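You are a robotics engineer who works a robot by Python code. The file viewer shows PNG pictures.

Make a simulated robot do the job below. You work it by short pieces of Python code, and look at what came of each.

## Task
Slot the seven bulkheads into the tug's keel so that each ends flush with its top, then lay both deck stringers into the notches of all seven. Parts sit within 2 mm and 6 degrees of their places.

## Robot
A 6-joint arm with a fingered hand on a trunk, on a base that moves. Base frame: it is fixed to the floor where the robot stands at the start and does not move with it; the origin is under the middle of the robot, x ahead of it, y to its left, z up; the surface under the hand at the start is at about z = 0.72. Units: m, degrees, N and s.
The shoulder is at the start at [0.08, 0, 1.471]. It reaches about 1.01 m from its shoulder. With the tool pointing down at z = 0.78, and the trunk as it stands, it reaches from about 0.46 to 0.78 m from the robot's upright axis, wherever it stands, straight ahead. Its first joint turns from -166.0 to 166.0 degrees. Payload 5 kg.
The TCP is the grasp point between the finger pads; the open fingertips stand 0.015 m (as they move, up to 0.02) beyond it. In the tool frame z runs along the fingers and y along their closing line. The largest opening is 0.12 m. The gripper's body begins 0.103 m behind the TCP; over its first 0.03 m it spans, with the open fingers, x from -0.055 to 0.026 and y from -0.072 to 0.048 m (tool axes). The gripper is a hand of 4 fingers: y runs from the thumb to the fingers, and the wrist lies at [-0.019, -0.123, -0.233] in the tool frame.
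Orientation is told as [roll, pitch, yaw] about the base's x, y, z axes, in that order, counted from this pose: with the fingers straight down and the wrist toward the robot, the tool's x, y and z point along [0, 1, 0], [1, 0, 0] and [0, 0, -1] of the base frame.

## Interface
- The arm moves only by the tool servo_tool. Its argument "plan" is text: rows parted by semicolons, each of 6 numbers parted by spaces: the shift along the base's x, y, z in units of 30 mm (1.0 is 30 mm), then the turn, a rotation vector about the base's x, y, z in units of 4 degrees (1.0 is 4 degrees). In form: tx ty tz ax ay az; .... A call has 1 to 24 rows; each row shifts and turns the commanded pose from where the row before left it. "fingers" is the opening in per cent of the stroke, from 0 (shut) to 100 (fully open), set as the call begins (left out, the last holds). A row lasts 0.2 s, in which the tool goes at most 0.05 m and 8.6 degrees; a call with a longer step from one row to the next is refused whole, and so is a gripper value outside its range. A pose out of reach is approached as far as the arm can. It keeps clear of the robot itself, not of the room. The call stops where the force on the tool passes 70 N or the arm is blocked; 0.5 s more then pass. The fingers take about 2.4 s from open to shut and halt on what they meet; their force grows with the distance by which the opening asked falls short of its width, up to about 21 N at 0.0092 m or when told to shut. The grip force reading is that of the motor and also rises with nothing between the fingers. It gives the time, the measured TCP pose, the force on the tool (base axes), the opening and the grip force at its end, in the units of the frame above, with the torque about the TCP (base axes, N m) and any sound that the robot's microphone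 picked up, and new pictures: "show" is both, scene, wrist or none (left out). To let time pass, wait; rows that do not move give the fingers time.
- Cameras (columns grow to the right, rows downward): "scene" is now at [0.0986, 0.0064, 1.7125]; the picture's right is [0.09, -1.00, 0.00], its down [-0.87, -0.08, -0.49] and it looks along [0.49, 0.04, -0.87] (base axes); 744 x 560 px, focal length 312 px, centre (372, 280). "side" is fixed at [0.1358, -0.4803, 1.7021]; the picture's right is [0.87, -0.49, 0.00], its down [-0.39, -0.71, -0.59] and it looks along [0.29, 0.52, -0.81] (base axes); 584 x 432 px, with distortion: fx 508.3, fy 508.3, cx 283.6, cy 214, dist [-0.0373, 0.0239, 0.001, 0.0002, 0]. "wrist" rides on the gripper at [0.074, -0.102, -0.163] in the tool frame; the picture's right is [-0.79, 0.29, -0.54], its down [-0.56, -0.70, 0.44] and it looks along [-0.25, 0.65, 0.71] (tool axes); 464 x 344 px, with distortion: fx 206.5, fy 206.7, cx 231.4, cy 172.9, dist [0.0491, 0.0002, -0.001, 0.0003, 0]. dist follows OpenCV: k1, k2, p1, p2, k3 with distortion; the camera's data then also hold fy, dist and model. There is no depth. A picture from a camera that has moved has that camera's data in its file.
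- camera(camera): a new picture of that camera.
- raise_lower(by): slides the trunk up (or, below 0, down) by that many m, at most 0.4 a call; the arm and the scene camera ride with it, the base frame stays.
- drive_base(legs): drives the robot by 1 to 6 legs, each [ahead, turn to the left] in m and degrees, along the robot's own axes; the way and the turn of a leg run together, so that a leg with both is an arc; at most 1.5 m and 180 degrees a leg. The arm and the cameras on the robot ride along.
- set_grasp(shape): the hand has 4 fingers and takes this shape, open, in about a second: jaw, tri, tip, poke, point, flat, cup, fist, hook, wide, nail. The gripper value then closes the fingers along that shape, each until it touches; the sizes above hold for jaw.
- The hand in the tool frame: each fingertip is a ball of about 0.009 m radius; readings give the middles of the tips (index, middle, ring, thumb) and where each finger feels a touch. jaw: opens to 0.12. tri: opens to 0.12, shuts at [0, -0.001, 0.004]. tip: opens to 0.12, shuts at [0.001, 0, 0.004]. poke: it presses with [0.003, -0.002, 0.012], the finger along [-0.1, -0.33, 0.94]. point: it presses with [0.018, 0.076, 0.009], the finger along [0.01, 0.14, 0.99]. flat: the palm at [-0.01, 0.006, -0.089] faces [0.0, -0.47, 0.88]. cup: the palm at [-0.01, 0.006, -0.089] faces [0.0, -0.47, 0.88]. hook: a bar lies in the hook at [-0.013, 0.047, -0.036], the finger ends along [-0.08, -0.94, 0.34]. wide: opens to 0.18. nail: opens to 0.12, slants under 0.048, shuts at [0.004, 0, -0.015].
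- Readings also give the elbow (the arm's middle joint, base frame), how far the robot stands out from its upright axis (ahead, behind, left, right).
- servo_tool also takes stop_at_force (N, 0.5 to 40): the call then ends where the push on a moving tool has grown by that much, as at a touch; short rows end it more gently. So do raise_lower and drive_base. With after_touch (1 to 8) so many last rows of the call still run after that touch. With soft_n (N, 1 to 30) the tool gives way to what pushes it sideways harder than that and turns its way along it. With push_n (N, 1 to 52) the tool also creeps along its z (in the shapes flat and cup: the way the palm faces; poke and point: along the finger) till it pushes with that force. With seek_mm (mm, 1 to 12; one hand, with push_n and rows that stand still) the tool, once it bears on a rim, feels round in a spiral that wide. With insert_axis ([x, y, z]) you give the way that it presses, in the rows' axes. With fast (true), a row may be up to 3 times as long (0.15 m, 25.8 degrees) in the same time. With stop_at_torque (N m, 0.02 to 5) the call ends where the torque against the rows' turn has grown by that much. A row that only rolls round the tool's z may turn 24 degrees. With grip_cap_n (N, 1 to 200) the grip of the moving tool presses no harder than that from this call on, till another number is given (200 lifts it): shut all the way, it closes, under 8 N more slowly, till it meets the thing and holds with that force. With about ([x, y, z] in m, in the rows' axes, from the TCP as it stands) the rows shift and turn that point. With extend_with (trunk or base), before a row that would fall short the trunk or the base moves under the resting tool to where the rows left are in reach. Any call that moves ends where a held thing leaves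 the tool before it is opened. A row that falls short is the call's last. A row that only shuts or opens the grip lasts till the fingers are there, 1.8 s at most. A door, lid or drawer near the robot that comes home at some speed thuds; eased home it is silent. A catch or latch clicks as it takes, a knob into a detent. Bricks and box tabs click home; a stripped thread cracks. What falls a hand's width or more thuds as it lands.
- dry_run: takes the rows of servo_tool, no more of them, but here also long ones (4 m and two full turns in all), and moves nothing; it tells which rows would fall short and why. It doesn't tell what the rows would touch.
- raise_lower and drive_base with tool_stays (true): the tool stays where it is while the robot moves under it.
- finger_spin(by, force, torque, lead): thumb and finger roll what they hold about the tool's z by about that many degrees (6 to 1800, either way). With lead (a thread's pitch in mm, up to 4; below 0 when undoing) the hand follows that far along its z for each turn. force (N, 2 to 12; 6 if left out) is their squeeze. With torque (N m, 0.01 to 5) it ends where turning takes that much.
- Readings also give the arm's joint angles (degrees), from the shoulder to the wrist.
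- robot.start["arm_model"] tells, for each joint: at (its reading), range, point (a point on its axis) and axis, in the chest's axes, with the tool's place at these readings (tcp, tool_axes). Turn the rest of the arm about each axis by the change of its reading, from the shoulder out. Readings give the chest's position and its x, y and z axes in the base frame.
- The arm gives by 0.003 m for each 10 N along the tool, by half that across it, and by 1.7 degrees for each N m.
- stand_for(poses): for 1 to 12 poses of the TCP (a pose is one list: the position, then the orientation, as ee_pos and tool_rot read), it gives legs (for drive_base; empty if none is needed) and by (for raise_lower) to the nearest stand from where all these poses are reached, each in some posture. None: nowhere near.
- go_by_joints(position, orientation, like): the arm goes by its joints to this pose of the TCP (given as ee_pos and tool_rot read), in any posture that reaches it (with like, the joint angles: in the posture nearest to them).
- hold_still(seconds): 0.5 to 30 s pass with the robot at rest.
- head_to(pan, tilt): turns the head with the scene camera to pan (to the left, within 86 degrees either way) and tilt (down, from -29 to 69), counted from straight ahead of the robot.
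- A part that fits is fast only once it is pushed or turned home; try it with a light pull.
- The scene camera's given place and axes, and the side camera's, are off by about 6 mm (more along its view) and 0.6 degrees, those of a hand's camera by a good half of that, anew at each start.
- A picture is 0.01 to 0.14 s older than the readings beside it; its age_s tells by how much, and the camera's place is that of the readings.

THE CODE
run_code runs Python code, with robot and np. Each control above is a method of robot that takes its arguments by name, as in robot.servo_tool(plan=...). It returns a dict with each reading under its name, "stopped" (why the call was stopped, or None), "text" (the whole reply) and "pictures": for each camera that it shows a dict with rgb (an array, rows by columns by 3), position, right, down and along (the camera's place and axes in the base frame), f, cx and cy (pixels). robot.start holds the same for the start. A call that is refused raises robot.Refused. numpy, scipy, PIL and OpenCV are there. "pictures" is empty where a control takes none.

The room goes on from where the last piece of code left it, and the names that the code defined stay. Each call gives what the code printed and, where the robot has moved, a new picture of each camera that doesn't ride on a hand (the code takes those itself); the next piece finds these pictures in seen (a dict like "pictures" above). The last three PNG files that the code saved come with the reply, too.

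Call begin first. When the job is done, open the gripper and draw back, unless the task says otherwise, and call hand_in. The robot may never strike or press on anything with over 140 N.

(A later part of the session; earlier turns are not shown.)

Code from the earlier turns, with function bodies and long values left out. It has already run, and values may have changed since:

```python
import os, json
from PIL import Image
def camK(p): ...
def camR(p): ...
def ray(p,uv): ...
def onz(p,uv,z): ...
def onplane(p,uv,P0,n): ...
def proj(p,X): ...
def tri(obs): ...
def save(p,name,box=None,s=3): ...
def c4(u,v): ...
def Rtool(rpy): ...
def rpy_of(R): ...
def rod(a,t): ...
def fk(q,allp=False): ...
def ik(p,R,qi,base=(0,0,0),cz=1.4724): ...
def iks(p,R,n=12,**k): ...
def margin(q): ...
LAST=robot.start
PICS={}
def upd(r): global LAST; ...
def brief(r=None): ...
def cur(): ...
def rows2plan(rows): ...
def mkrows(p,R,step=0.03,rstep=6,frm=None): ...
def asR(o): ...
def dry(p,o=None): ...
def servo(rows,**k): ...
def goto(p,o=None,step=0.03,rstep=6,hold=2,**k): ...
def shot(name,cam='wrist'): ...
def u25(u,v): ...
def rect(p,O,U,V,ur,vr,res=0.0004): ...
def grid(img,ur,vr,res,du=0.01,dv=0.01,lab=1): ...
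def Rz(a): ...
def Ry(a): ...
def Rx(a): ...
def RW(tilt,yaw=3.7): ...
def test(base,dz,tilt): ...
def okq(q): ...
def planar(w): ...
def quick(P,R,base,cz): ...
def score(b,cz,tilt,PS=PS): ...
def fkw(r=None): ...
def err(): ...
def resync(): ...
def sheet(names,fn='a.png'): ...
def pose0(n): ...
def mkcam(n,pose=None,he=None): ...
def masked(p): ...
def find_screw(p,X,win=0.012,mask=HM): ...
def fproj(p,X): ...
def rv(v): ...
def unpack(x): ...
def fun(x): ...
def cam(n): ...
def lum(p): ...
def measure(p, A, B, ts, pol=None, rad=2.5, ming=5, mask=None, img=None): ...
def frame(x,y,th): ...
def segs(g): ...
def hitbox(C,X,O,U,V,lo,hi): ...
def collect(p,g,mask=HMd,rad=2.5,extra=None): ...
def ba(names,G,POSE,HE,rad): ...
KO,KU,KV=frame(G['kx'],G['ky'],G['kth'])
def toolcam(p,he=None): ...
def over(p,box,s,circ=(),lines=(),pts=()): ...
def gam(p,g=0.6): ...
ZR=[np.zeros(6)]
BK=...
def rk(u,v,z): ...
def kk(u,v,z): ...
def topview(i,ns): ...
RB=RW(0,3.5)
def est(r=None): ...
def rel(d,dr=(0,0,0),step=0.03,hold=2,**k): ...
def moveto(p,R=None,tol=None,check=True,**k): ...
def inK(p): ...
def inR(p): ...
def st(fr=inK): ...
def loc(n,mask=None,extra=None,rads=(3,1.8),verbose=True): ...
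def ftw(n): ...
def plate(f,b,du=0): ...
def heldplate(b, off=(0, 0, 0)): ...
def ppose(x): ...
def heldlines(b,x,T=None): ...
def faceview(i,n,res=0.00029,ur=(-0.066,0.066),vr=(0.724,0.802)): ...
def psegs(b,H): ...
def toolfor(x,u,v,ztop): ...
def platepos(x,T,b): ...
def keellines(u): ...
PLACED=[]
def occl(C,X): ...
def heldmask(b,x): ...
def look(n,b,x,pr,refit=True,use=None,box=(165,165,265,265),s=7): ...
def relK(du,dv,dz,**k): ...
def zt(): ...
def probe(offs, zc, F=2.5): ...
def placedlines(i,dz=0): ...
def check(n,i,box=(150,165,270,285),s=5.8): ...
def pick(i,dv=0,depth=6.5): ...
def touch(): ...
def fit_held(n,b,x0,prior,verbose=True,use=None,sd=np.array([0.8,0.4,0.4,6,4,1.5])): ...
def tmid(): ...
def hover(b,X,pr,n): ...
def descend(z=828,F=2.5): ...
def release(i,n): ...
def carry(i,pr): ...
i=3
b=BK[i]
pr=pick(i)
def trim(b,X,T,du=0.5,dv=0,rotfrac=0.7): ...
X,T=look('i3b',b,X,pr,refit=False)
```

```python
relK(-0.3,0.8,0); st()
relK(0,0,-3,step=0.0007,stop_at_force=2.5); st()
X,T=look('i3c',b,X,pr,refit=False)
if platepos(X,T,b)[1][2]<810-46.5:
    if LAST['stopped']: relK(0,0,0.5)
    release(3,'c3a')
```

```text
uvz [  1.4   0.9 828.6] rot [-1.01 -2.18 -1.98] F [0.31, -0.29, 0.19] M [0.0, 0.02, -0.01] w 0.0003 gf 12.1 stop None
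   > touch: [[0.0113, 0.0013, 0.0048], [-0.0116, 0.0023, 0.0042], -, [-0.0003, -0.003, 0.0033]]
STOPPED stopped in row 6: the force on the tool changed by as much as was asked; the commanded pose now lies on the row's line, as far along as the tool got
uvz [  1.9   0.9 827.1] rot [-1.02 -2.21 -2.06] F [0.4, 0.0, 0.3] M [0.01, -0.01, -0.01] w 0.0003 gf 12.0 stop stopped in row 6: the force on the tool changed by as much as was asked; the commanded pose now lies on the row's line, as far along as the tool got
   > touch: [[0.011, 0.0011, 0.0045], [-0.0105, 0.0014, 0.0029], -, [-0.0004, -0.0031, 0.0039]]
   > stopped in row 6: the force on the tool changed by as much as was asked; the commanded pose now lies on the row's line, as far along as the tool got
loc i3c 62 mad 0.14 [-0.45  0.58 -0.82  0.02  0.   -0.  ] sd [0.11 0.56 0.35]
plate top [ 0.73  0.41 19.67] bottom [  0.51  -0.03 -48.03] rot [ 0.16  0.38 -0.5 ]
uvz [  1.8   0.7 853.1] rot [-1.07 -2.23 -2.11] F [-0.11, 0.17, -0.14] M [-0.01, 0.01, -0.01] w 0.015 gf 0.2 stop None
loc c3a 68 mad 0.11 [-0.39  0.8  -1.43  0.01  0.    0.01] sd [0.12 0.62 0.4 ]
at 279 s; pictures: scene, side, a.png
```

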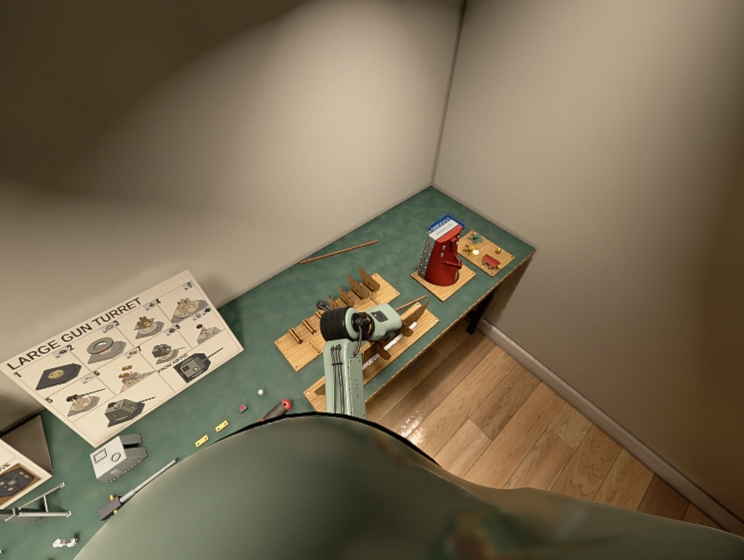

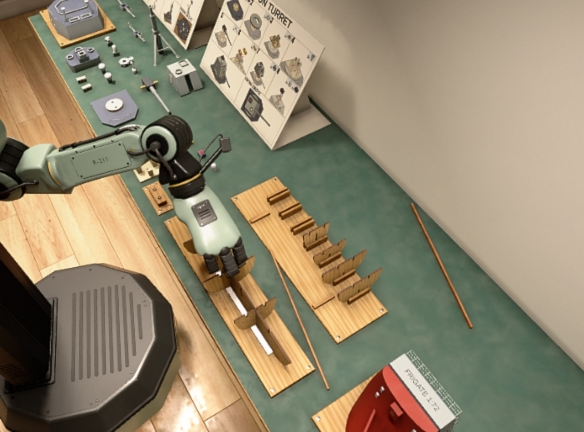

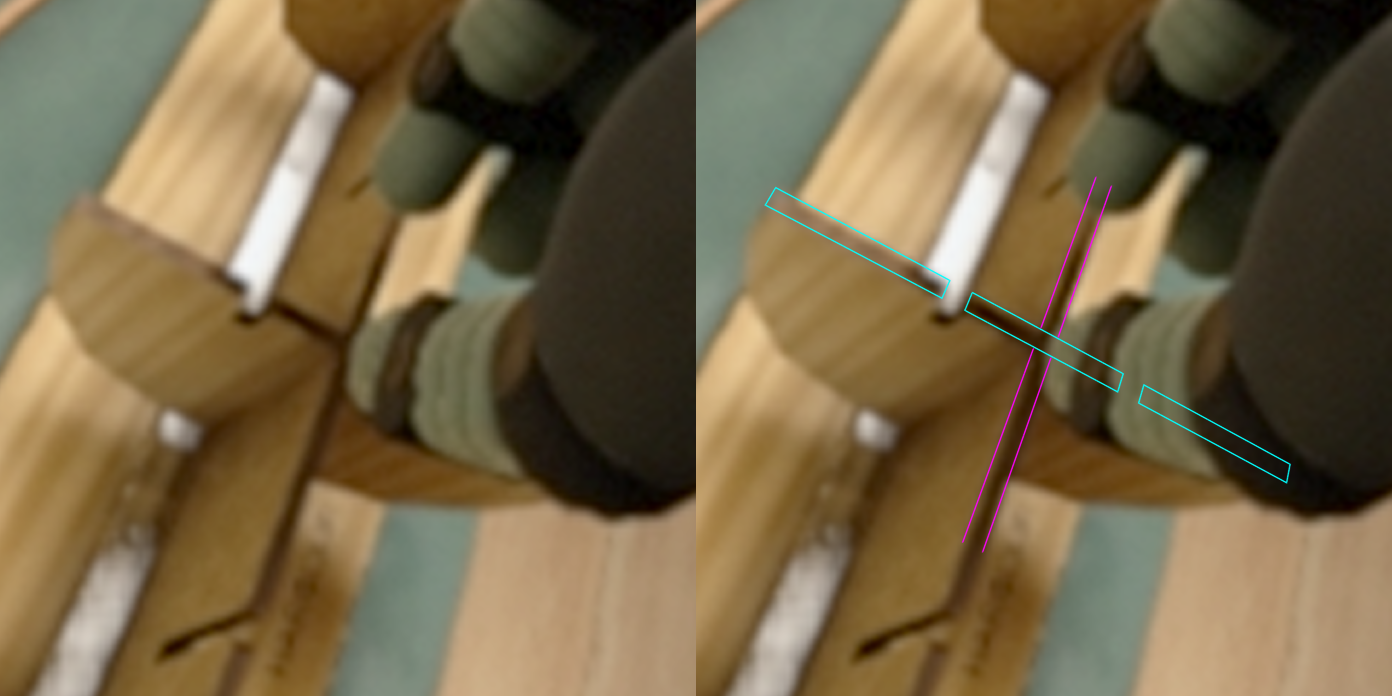

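```python
i=6; b=BK[i]; pr=pick(i)
if pr is not None:
    X=carry(i,pr); X,T=hover(b,X,pr,'i6a')
```

```text
loc g6a 17 mad 0.11 [-0.18  0.7   0.1   0.    0.   -0.01] sd [0.46 0.69 0.46]
uvz [104.8  34.3 791.6] rot [-0.01 -0.09  0.23] F [0.11, -0.32, -0.19] M [0.03, 0.0, -0.01] w 0.018 gf 0.0 stop None
uvz [104.6  33.9 791.1] rot [0.03 0.   0.23] F [-0.14, -0.3, 0.39] M [0.0, 0.03, 0.03] w 0.0001 gf 11.9 stop None
   > touch: [[0.0106, 0.0004, 0.0054], [-0.0109, 0.001, 0.005], -, [-0.0007, -0.0016, 0.003]]
loc g6c 17 mad 0.07 [-0.22  0.58 -0.22  0.   -0.   -0.01] sd [0.47 0.64 0.43]
prior [-1.0425  0.1    -3.1203  0.      0.      0.    ]
uvz [105.7  32.9 891.4] rot [ 0.01 -0.01  0.24] F [-0.24, -0.28, 0.09] M [0.01, -0.03, 0.02] w 0.0001 gf 11.7 stop None
   > touch: [[0.0121, 0.0009, 0.0057], [-0.011, 0.0021, 0.0046], -, [0.0004, -0.003, 0.0041]]
touch yaw -1.8125526855155913 mid -0.8624999999999999
held g6f [-0.53 -1.2  -2.88 -2.13  0.59  1.25] sd [0.24 0.48 0.47 0.89 0.63 0.45] {'t2': (8, 0.05), 'b2': (4, 0.01), 's1': (4, 0.02), 'e': (4, -0.04)}
uvz [-50.9  -0.1 878.9] rot [-0.7   1.18 -1.94] F [-0.2, -0.31, -0.29] M [0.0, -0.02, 0.0] w 0.0001 gf 12.2 stop None
   > touch: [[0.0125, -0.0001, 0.005], [-0.0112, 0.0021, 0.0052], -, [-0.0001, -0.0029, 0.0039]]
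held i6a [ 0.58 -0.94 -3.04 -1.74  1.02 -0.08] sd [0.2  0.36 0.38 0.85 0.44 0.4 ] {'t2': (4, 0.04), 'b1': (2, -0.1), 'b2': (4, 0.03), 's1': (4, -0.01), 'e': (3, -0.05)}
loc i6a 83 mad 0.11 [ 0.29  0.31 -0.98  0.01 -0.01  0.02] sd [0.13 0.52 0.33]
plate top [-0.07  0.84 70.92] bottom [-0.57 -0.69  3.24] rot [ 0.35  1.32 -0.19]
at 298 s; pictures: scene, side, b.png, a.png
```

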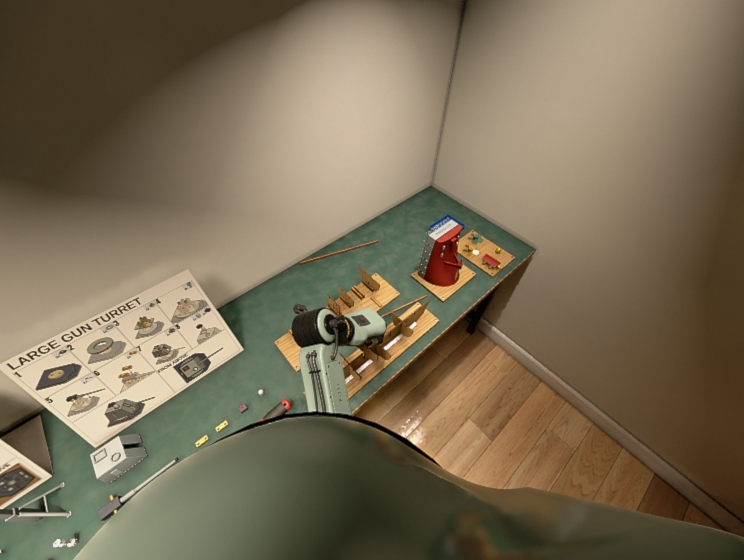

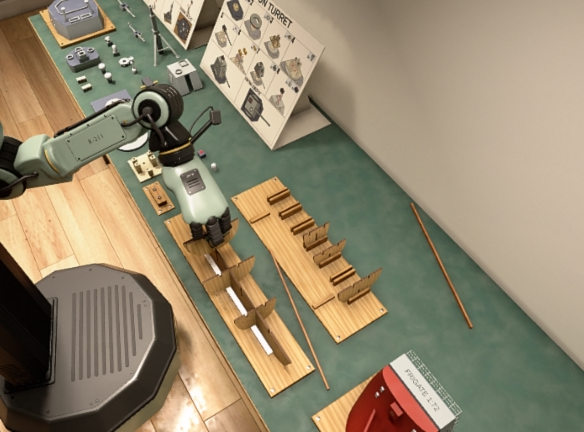

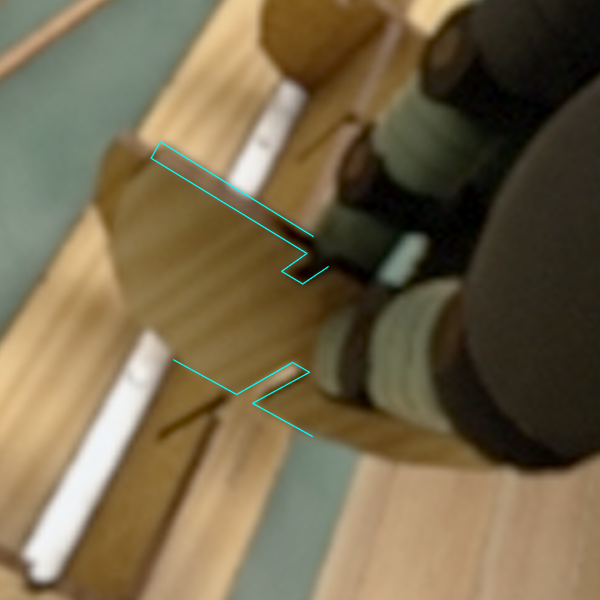

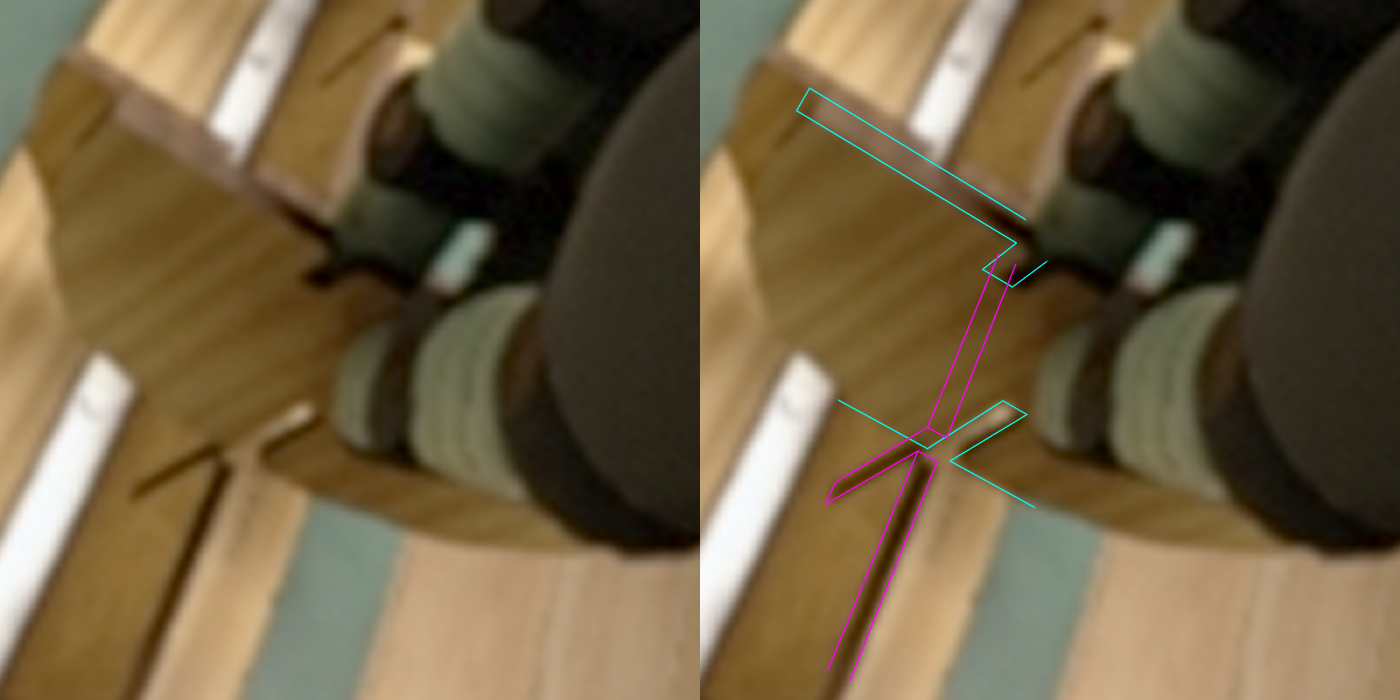

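```python
X=np.array([-0.5,-1.05,-2.95,-2.0,0.8,1.05]); print(platepos(X,T,b))
trim(b,X,T,0.4,0.1); descend(827.5)
X,T=look('i6b',b,X,pr,refit=False)
```

```text
(array([-52.2077,  -0.3885, 880.8402]), array([-52.4514,  -0.5861, 813.1409]), array([0.1958, 0.1793, 0.0697]))
STOPPED stopped in row 2: the force on the tool changed by as much as was asked; the commanded pose now lies on the row's line, as far along as the tool got
z 828.0 F [0.9, 0.1, -0.1]
loc i6b 67 mad 0.12 [-0.65  0.21 -1.51  0.    0.01 -0.03] sd [0.1  0.5  0.28]
plate top [-0.32  0.76 19.43] bottom [ -0.53   0.59 -48.27] rot [0.17 0.16 0.09]
at 306 s; pictures: scene, side, a.png
```

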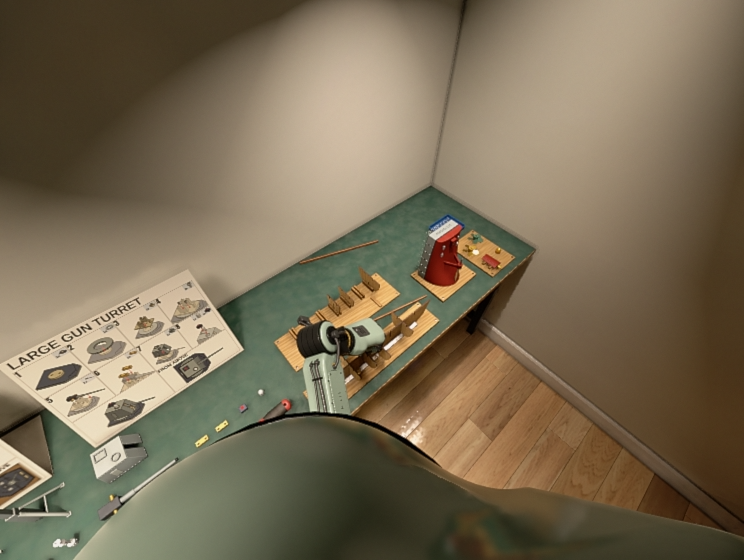

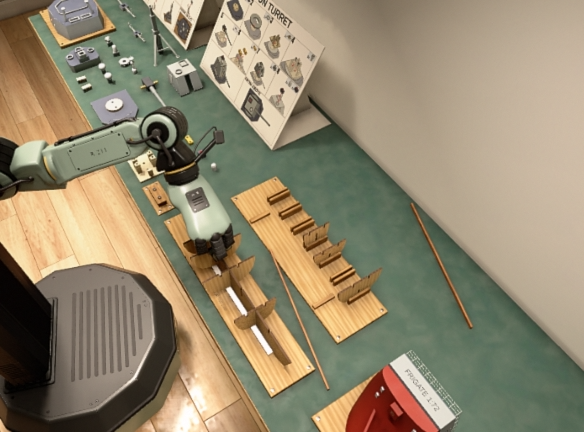

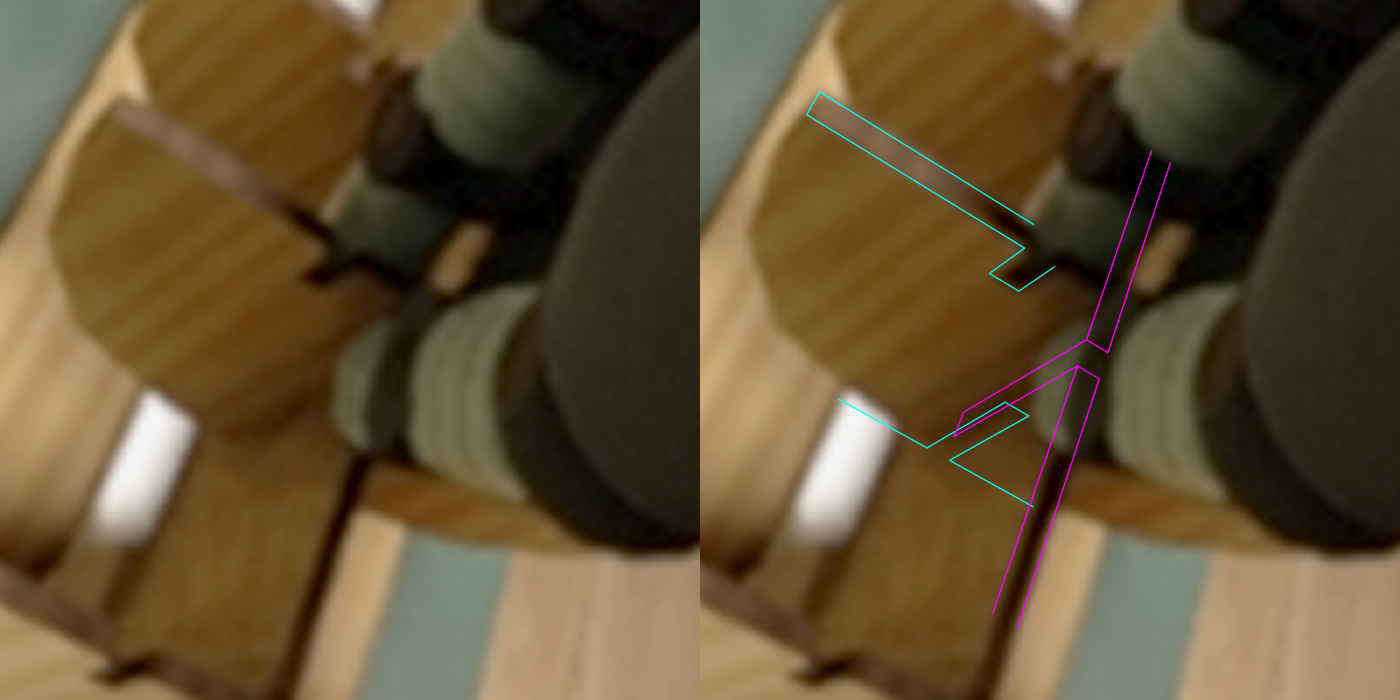

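```python
relK(0,0,0.6); release(6,'c6a'); os.replace('a.png','c.png')
i=7; b=BK[i]; pr=pick(i)
if pr is not None:
    X=carry(i,pr); X1=X.copy(); X,T=hover(b,X,pr,'i7a')
```

```text
uvz [-50.7   2.  852.4] rot [-0.7   1.17 -1.83] F [0.11, -0.41, 0.33] M [0.02, -0.01, 0.0] w 0.016 gf 0.0 stop None
loc c6a 72 mad 0.14 [-0.66  0.16 -1.35 -0.    0.01 -0.05] sd [0.12 0.49 0.32]
loc g7a 25 mad 0.14 [ 0.23 -0.2   1.23 -0.01 -0.01 -0.02] sd [0.47 0.38 0.45]
uvz [155.9  32.3 790.8] rot [-0.19  0.21 -0.03] F [0.03, 0.47, -0.08] M [0.0, 0.03, -0.01] w 0.0193 gf 0.0 stop None
uvz [156.1  32.5 791.4] rot [-0.25  0.13 -0.03] F [-0.06, -0.22, 0.57] M [-0.02, 0.03, -0.02] w 0.0029 gf 11.9 stop None
   > touch: [[0.011, 0.0026, 0.005], [-0.012, 0.002, 0.0042], -, [0.0011, -0.0028, 0.0033]]
loc g7c 22 mad 0.08 [-0.17  0.16  0.1  -0.    0.   -0.01] sd [0.42 0.37 0.35]
prior [ 0.3574  0.1    -2.512   0.      0.      0.    ]
uvz [155.7  31.5 891.9] rot [-0.21  0.19 -0.07] F [-0.16, -0.01, 0.15] M [-0.01, 0.04, 0.02] w 0.0028 gf 11.8 stop None
   > touch: [[0.0114, 0.0011, 0.0043], [-0.0128, 0.0034, 0.0047], -, [0.0012, -0.0014, 0.0029]]
touch yaw -2.281015973821119 mid 0.2875000000000001
held g7f [ 1.2   0.   -2.31 -2.38  2.47 -0.63] sd [0.17 0.45 0.44 0.84 0.59 0.4 ] {'t2': (8, 0.05), 'b2': (4, -0.01), 's1': (4, -0.01), 'e': (4, -0.03)}
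uvz [ 52.3  -0.9 879.8] rot [-2.62 -0.78 -2.66] F [-0.14, -0.17, -0.68] M [-0.01, 0.01, 0.0] w 0.0031 gf 11.7 stop None
   > touch: [[0.0112, 0.0018, 0.0043], [-0.0115, 0.0028, 0.0039], -, [0.0013, -0.0009, 0.0025]]
held i7a [ 1.22  0.31 -2.5  -3.52  4.44 -0.24] sd [0.17 0.34 0.37 0.65 0.4  0.41] {'t2': (7, 0.01), 'b1': (2, -0.17), 'b2': (4, 0.08), 's1': (4, -0.03), 'e': (4, -0.02)}
loc i7a 65 mad 0.11 [-0.62  0.53 -0.52  0.01  0.01 -0.01] sd [0.13 0.45 0.38]
plate top [ 0.39 -0.28 71.74] bottom [-1.7   0.    4.08] rot [ 1.78 -0.15  0.87]
at 329 s; pictures: scene, side, c.png, b.png, a.png
```

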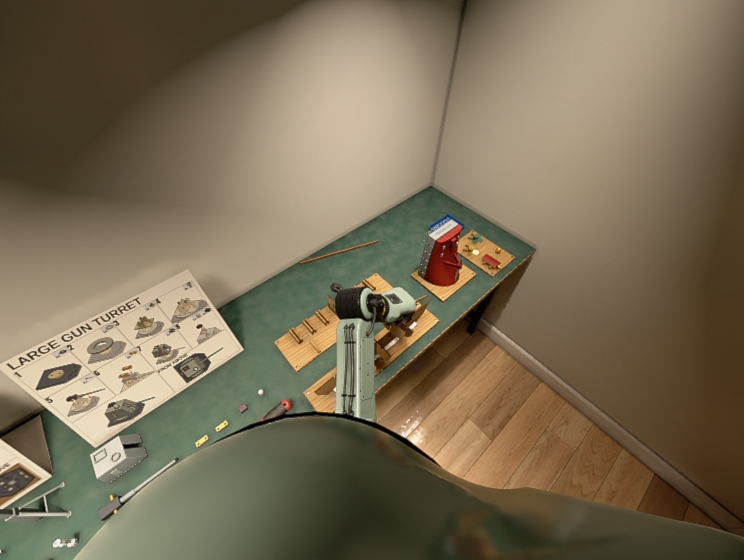

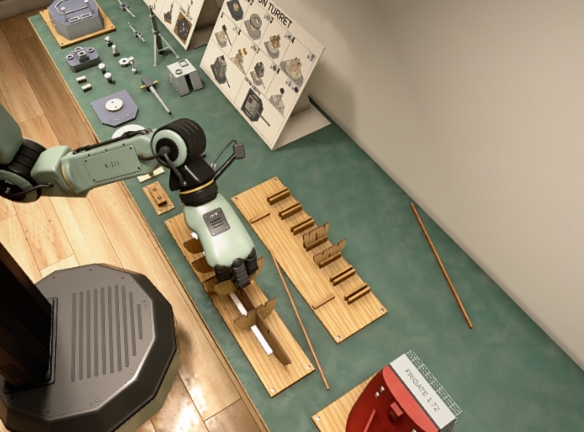

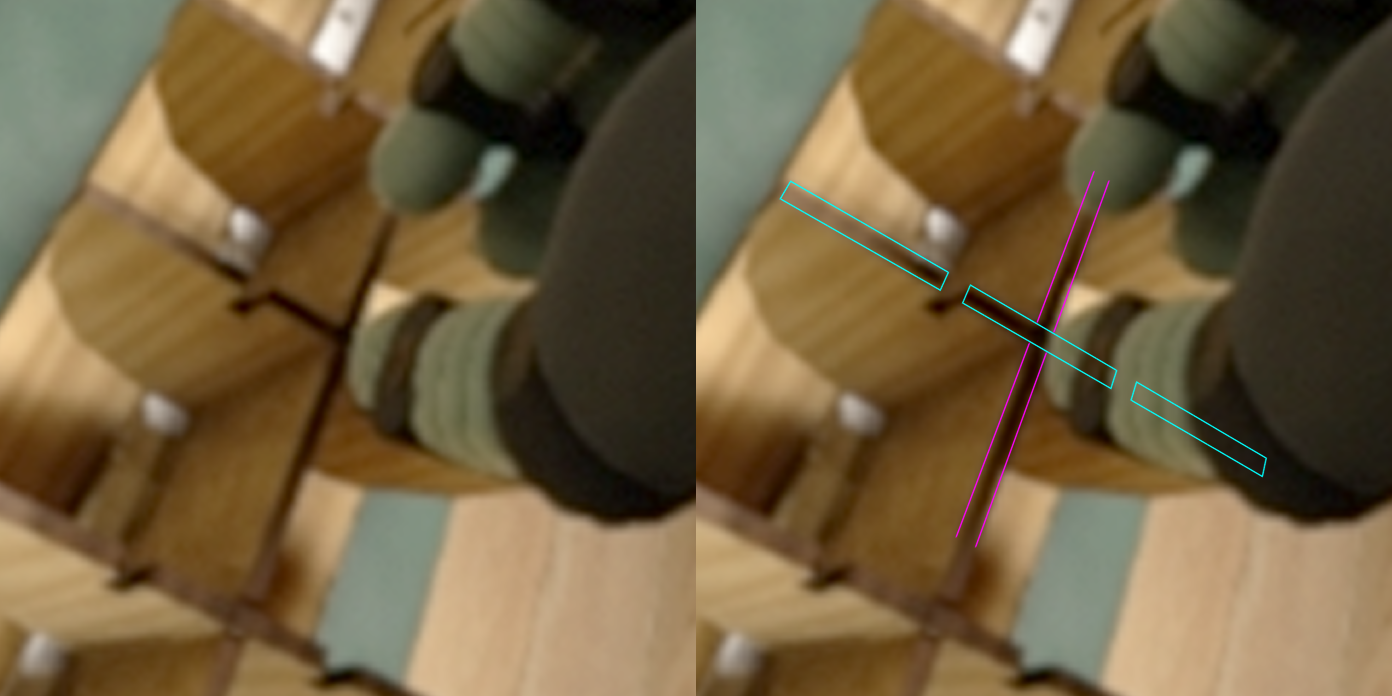

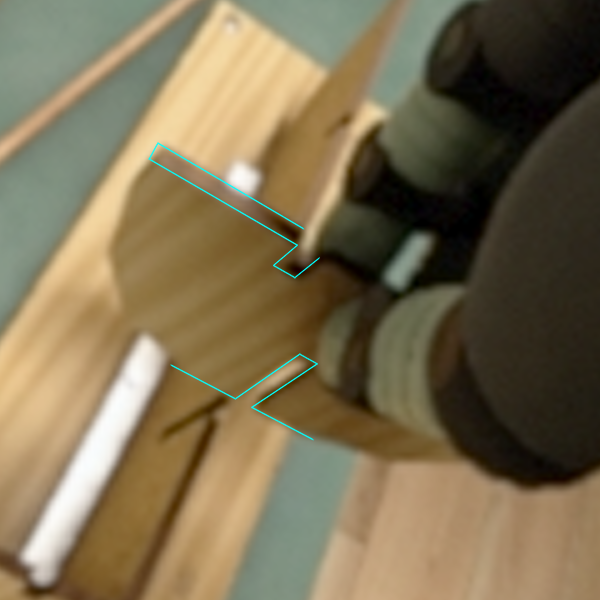

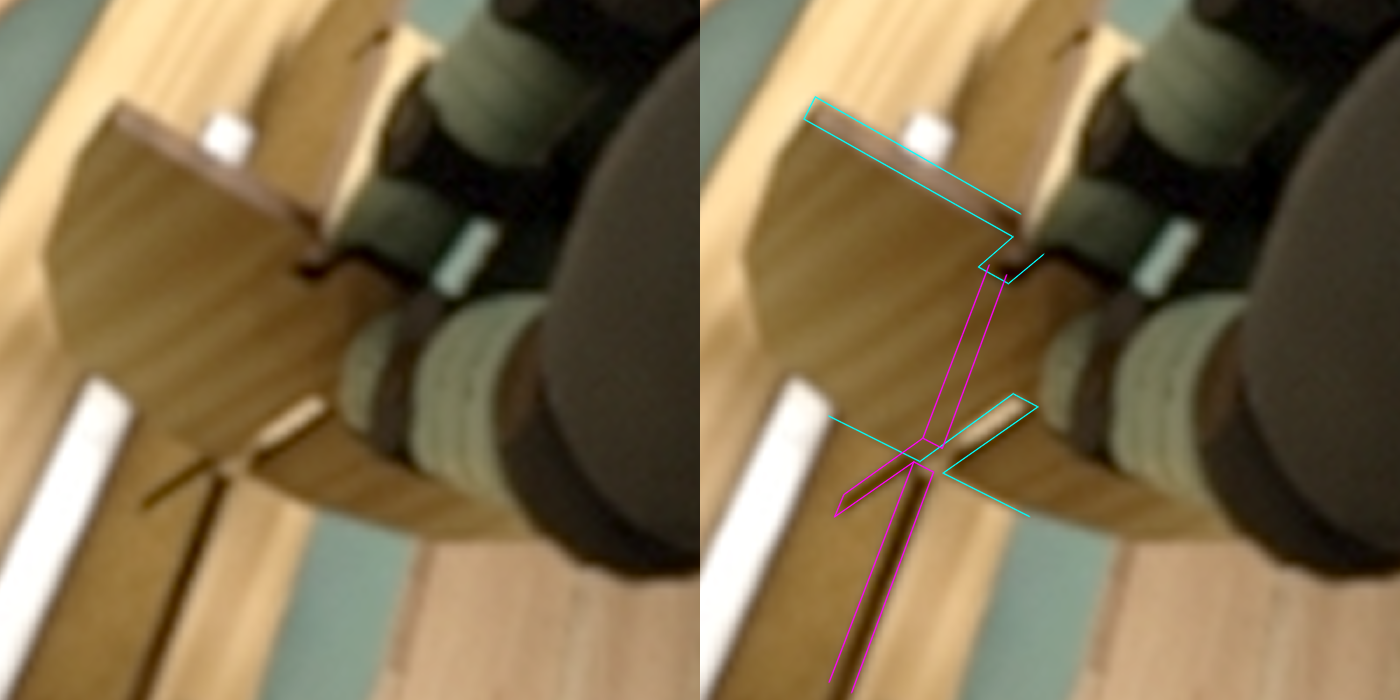

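```python
H=b['top']-726.3; U=52
moveto(*toolfor(X,U+0.3,0.5,810+H+4.5),tol=0.0006,step=0.004); st()
X,T=look('i7b',b,X,pr)
```

```text
uvz [ 52.1  -0.6 879.7] rot [-4.39 -0.91 -3.54] F [-0.39, 0.03, -0.45] M [0.02, -0.01, 0.0] w 0.0031 gf 11.8 stop None
   > touch: [[0.0107, 0.0023, 0.0046], [-0.0124, 0.0042, 0.004], -, [0.001, -0.001, 0.0025]]
held i7b [ 1.2   0.38 -2.56 -4.11  4.64  0.19] sd [0.17 0.34 0.37 0.59 0.35 0.39] {'t2': (6, 0.01), 'b1': (4, -0.1), 'b2': (4, 0.09), 's1': (3, 0.01), 'e': (4, -0.02)}
loc i7b 61 mad 0.13 [-0.18 -0.71  0.48 -0.01 -0.   -0.01] sd [0.13 0.51 0.38]
plate top [ 1.55  0.36 72.74] bottom [1.34 1.12 5.05] rot [ 0.22 -0.63  0.59]
at 331 s; pictures: scene, side, a.png
```

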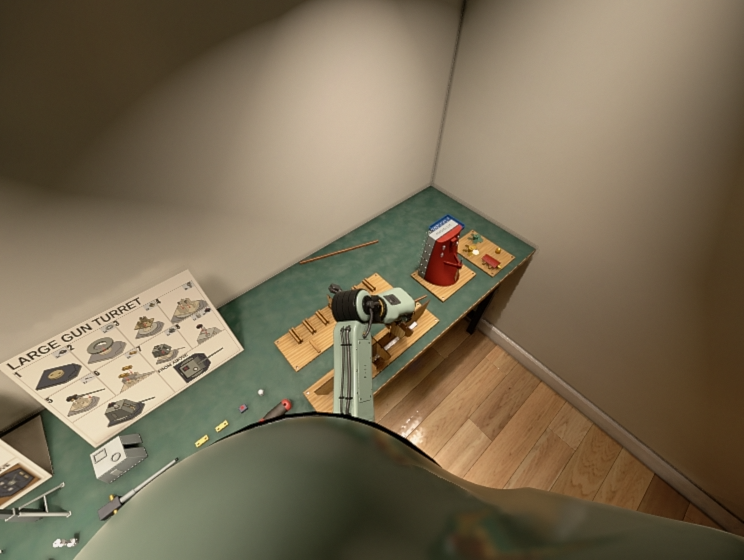

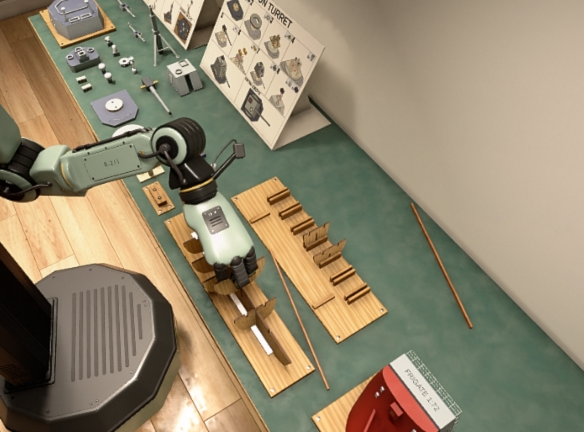

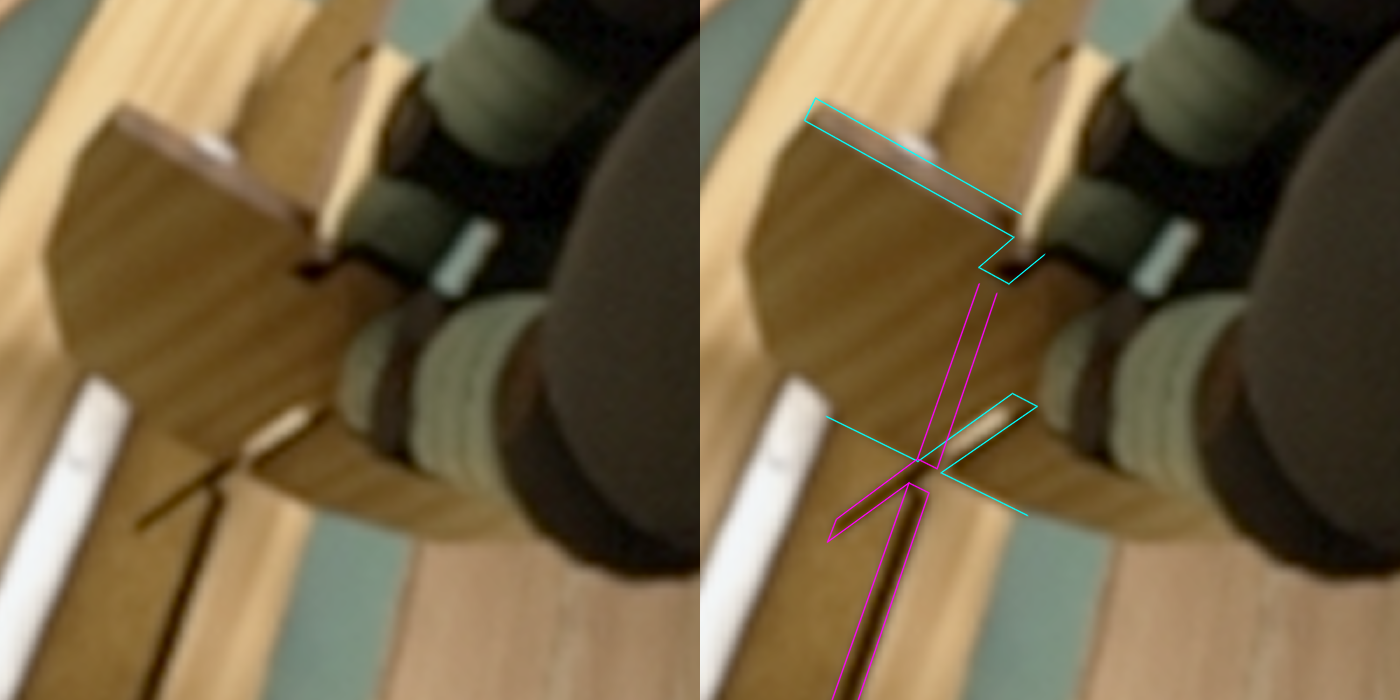

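```python
trim(b,X,T,0.4,0.1); descend(828.5)
X,T=look('i7c',b,X,pr,refit=False)
```

```text
z 826.4 F [-0.53, -0.55, -0.37]
loc i7c 48 mad 0.14 [ 0.01 -0.58  0.93 -0.01 -0.01 -0.  ] sd [0.11 0.53 0.36]
plate top [ 0.5   0.21 19.87] bottom [  0.41   0.08 -47.83] rot [0.07 0.11 0.63]
at 338 s; pictures: scene, side, a.png
```

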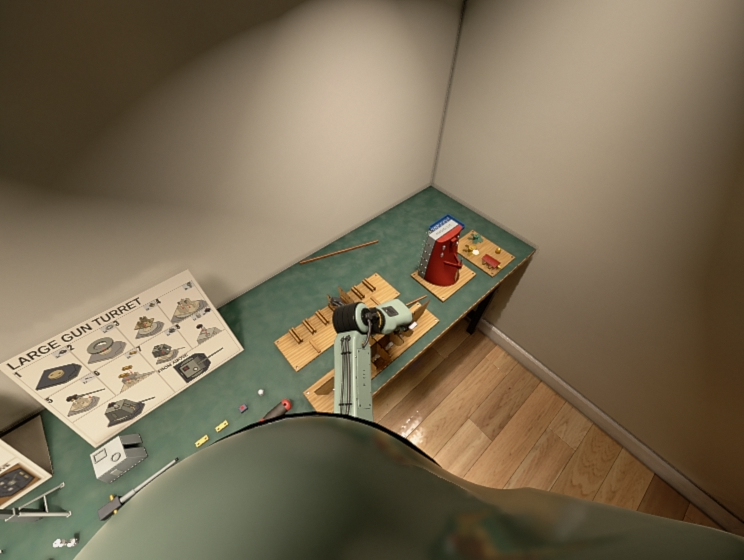

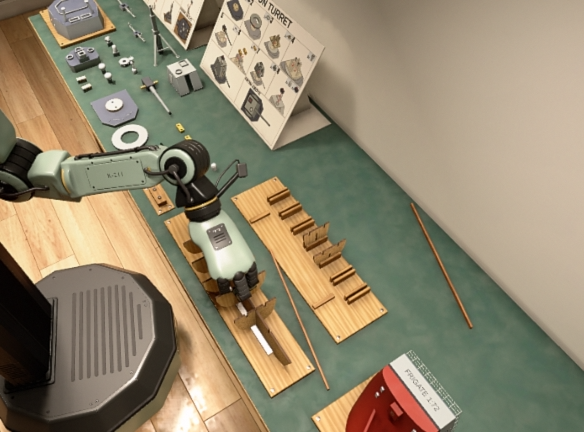

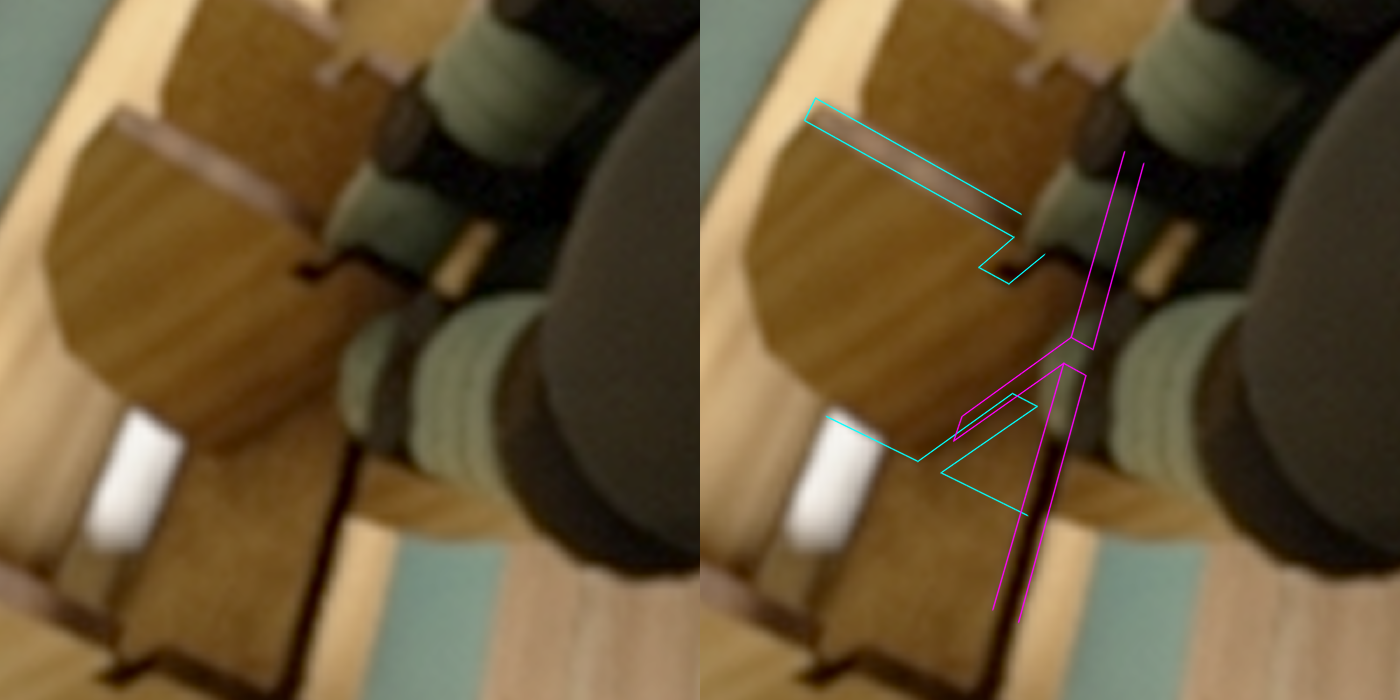

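```python
release(7,'c7a'); os.replace('a.png','c.png')
i=5; b=BK[i]; pr=pick(i,dv=-25,depth=7)
if pr is not None:
    X=carry(i,pr); X1=X.copy()
    Image.fromarray(over(toolcam(gam(PICS['g5f'],0.7)),(140,140,260,260),7,lines=heldlines(b,X))).save('b.png')
```

```text
uvz [ 50.7  -1.7 854.2] rot [-4.54 -0.34 -3.48] F [-0.46, 0.31, -0.12] M [0.02, 0.0, -0.03] w 0.0144 gf 0.0 stop None
loc c7a 45 mad 0.15 [-0.33 -0.34 -1.25 -0.01  0.01 -0.01] sd [0.15 0.52 0.48]
loc g5a 13 mad 0.12 [ 0.36  0.02  0.55  0.    0.   -0.  ] sd [0.51 0.6  0.45]
uvz [ 51.6   6.9 778. ] rot [-0.06  0.1   0.17] F [0.08, 0.05, -0.31] M [0.0, -0.01, 0.02] w 0.0191 gf 0.1 stop None
uvz [ 51.7   7.  777.9] rot [-0.06  0.1   0.17] F [0.11, -0.1, 0.18] M [0.01, 0.01, 0.02] w 0.0003 gf 11.4 stop None
   > touch: [[0.011, 0.0031, 0.0036], [-0.012, 0.0022, 0.0045], -, [-0.0003, -0.0008, 0.0038]]
loc g5c 12 mad 0.08 [ 0.43  0.02 -0.07 -0.   -0.   -0.  ] sd [0.49 0.6  0.38]
prior [25.3095  0.1    -3.1719  0.      0.      0.    ]
uvz [ 50.9   9.5 893.1] rot [-0.09  0.14  0.16] F [-0.03, 0.28, 0.37] M [0.02, -0.02, 0.01] w 0.0 gf 11.8 stop None
   > touch: [[0.0107, 0.0037, 0.0039], [-0.0111, 0.0014, 0.0045], -, [-0.0002, -0.001, 0.0039]]
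touch yaw 3.7256281933489825 mid 0.7750000000000001
held g5f [25.51  0.77 -3.22  1.77  1.33 -2.72] sd [0.29 0.38 0.39 0.8  0.41 0.8 ] {'t2': (7, -0.01), 'b1': (1, 0.09), 'b2': (4, -0.01), 's1': (2, -0.1), 'e': (2, -0.1)}
at 358 s; pictures: scene, side, c.png, b.png
```

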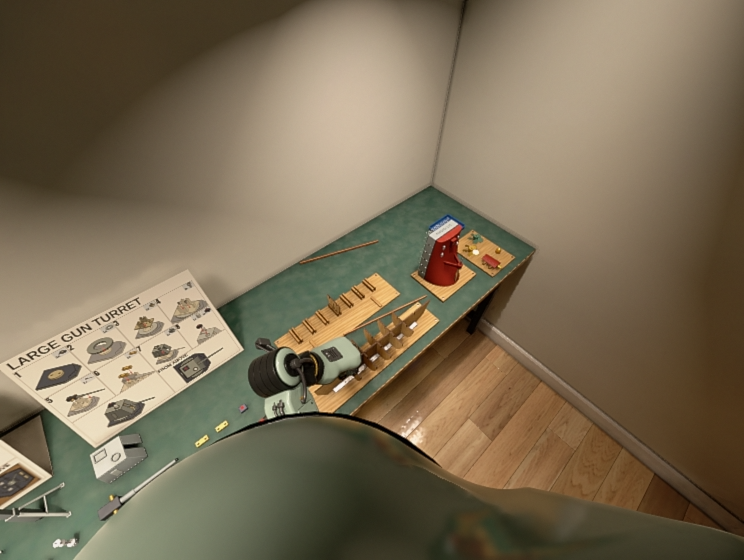

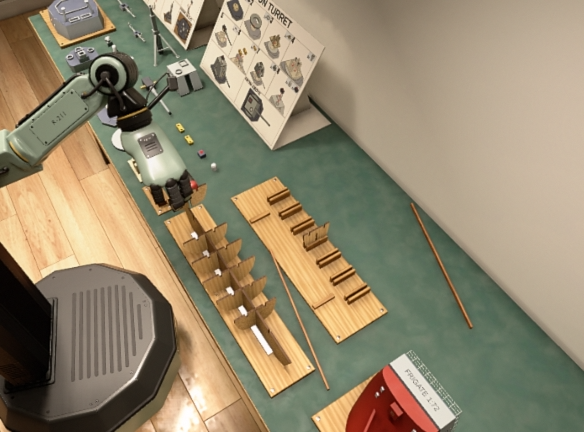

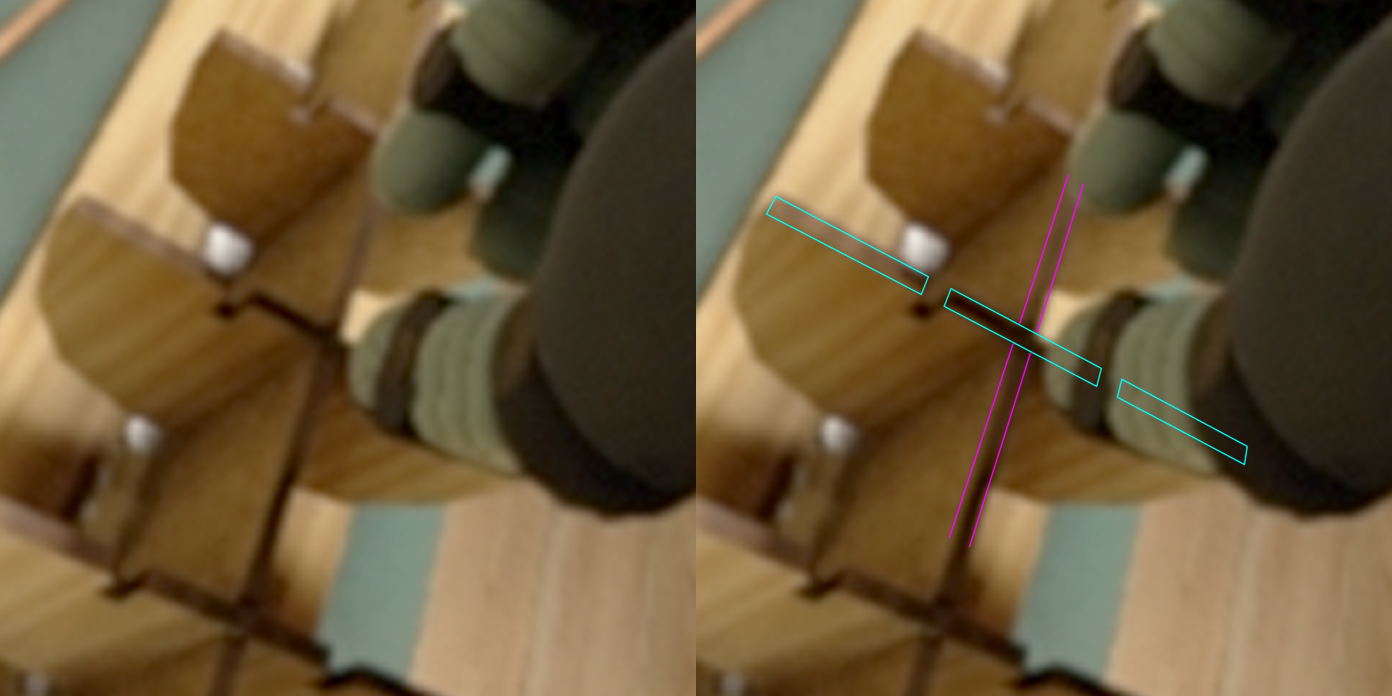

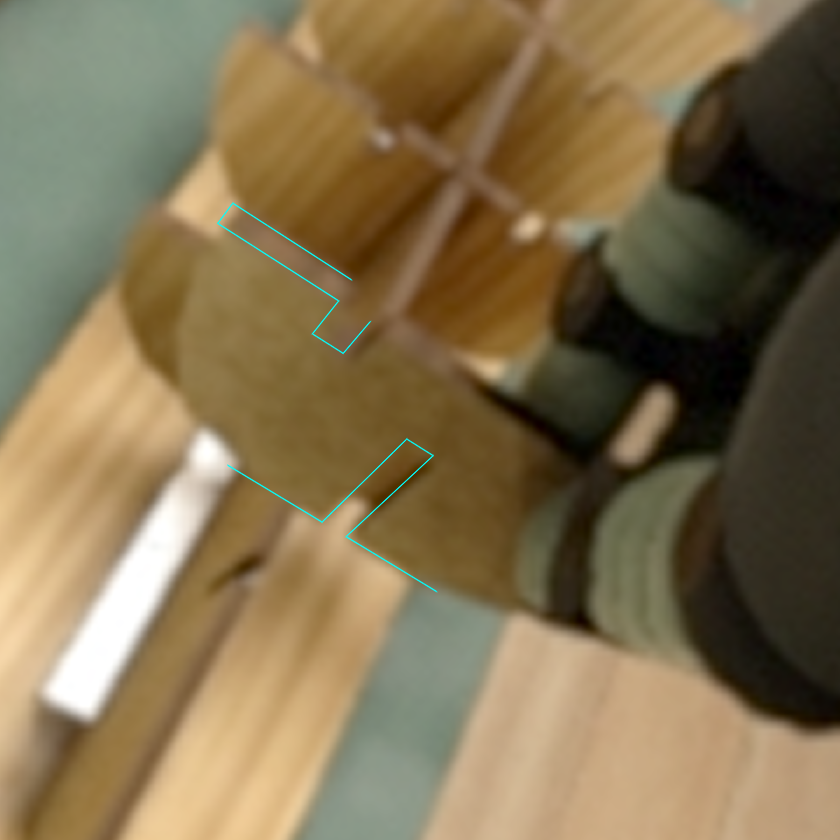

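```python
moveto(kk(-170,85,885),RB); shot('g5g')
_ps=psegs
def psegs(b,H):
    S=_ps(b,H)
    if b.get('off'): S['t3']=((0,2,0),(15,2,0),5,None)
    return S
b['off']=True
x=fit_held('g5g',b,X,pr); x=fit_held('g5g',b,x,pr); X=x
Image.fromarray(np.hstack([over(toolcam(gam(PICS['g5g'],0.7)),(150,150,250,250),7),over(toolcam(gam(PICS['g5g'],0.7)),(150,150,250,250),7,lines=heldlines(b,X))])).save('b.png')
```

```text
held g5g [24.94 -0.97 -2.96  2.38 -0.28 -1.78] sd [0.19 0.54 0.48 0.64 0.36 0.58] {'t2': (8, -0.08), 'b1': (4, -0.03), 'b2': (4, 0.04), 's1': (4, -0.09), 'e': (4, -0.05), 't3': (5, 0.23)}
held g5g [24.94 -0.97 -2.96  2.38 -0.28 -1.78] sd [0.19 0.54 0.48 0.64 0.36 0.58] {'t2': (8, -0.08), 'b1': (4, -0.03), 'b2': (4, 0.04), 's1': (4, -0.09), 'e': (4, -0.05), 't3': (5, 0.23)}
at 360 s; pictures: scene, side, b.png
```

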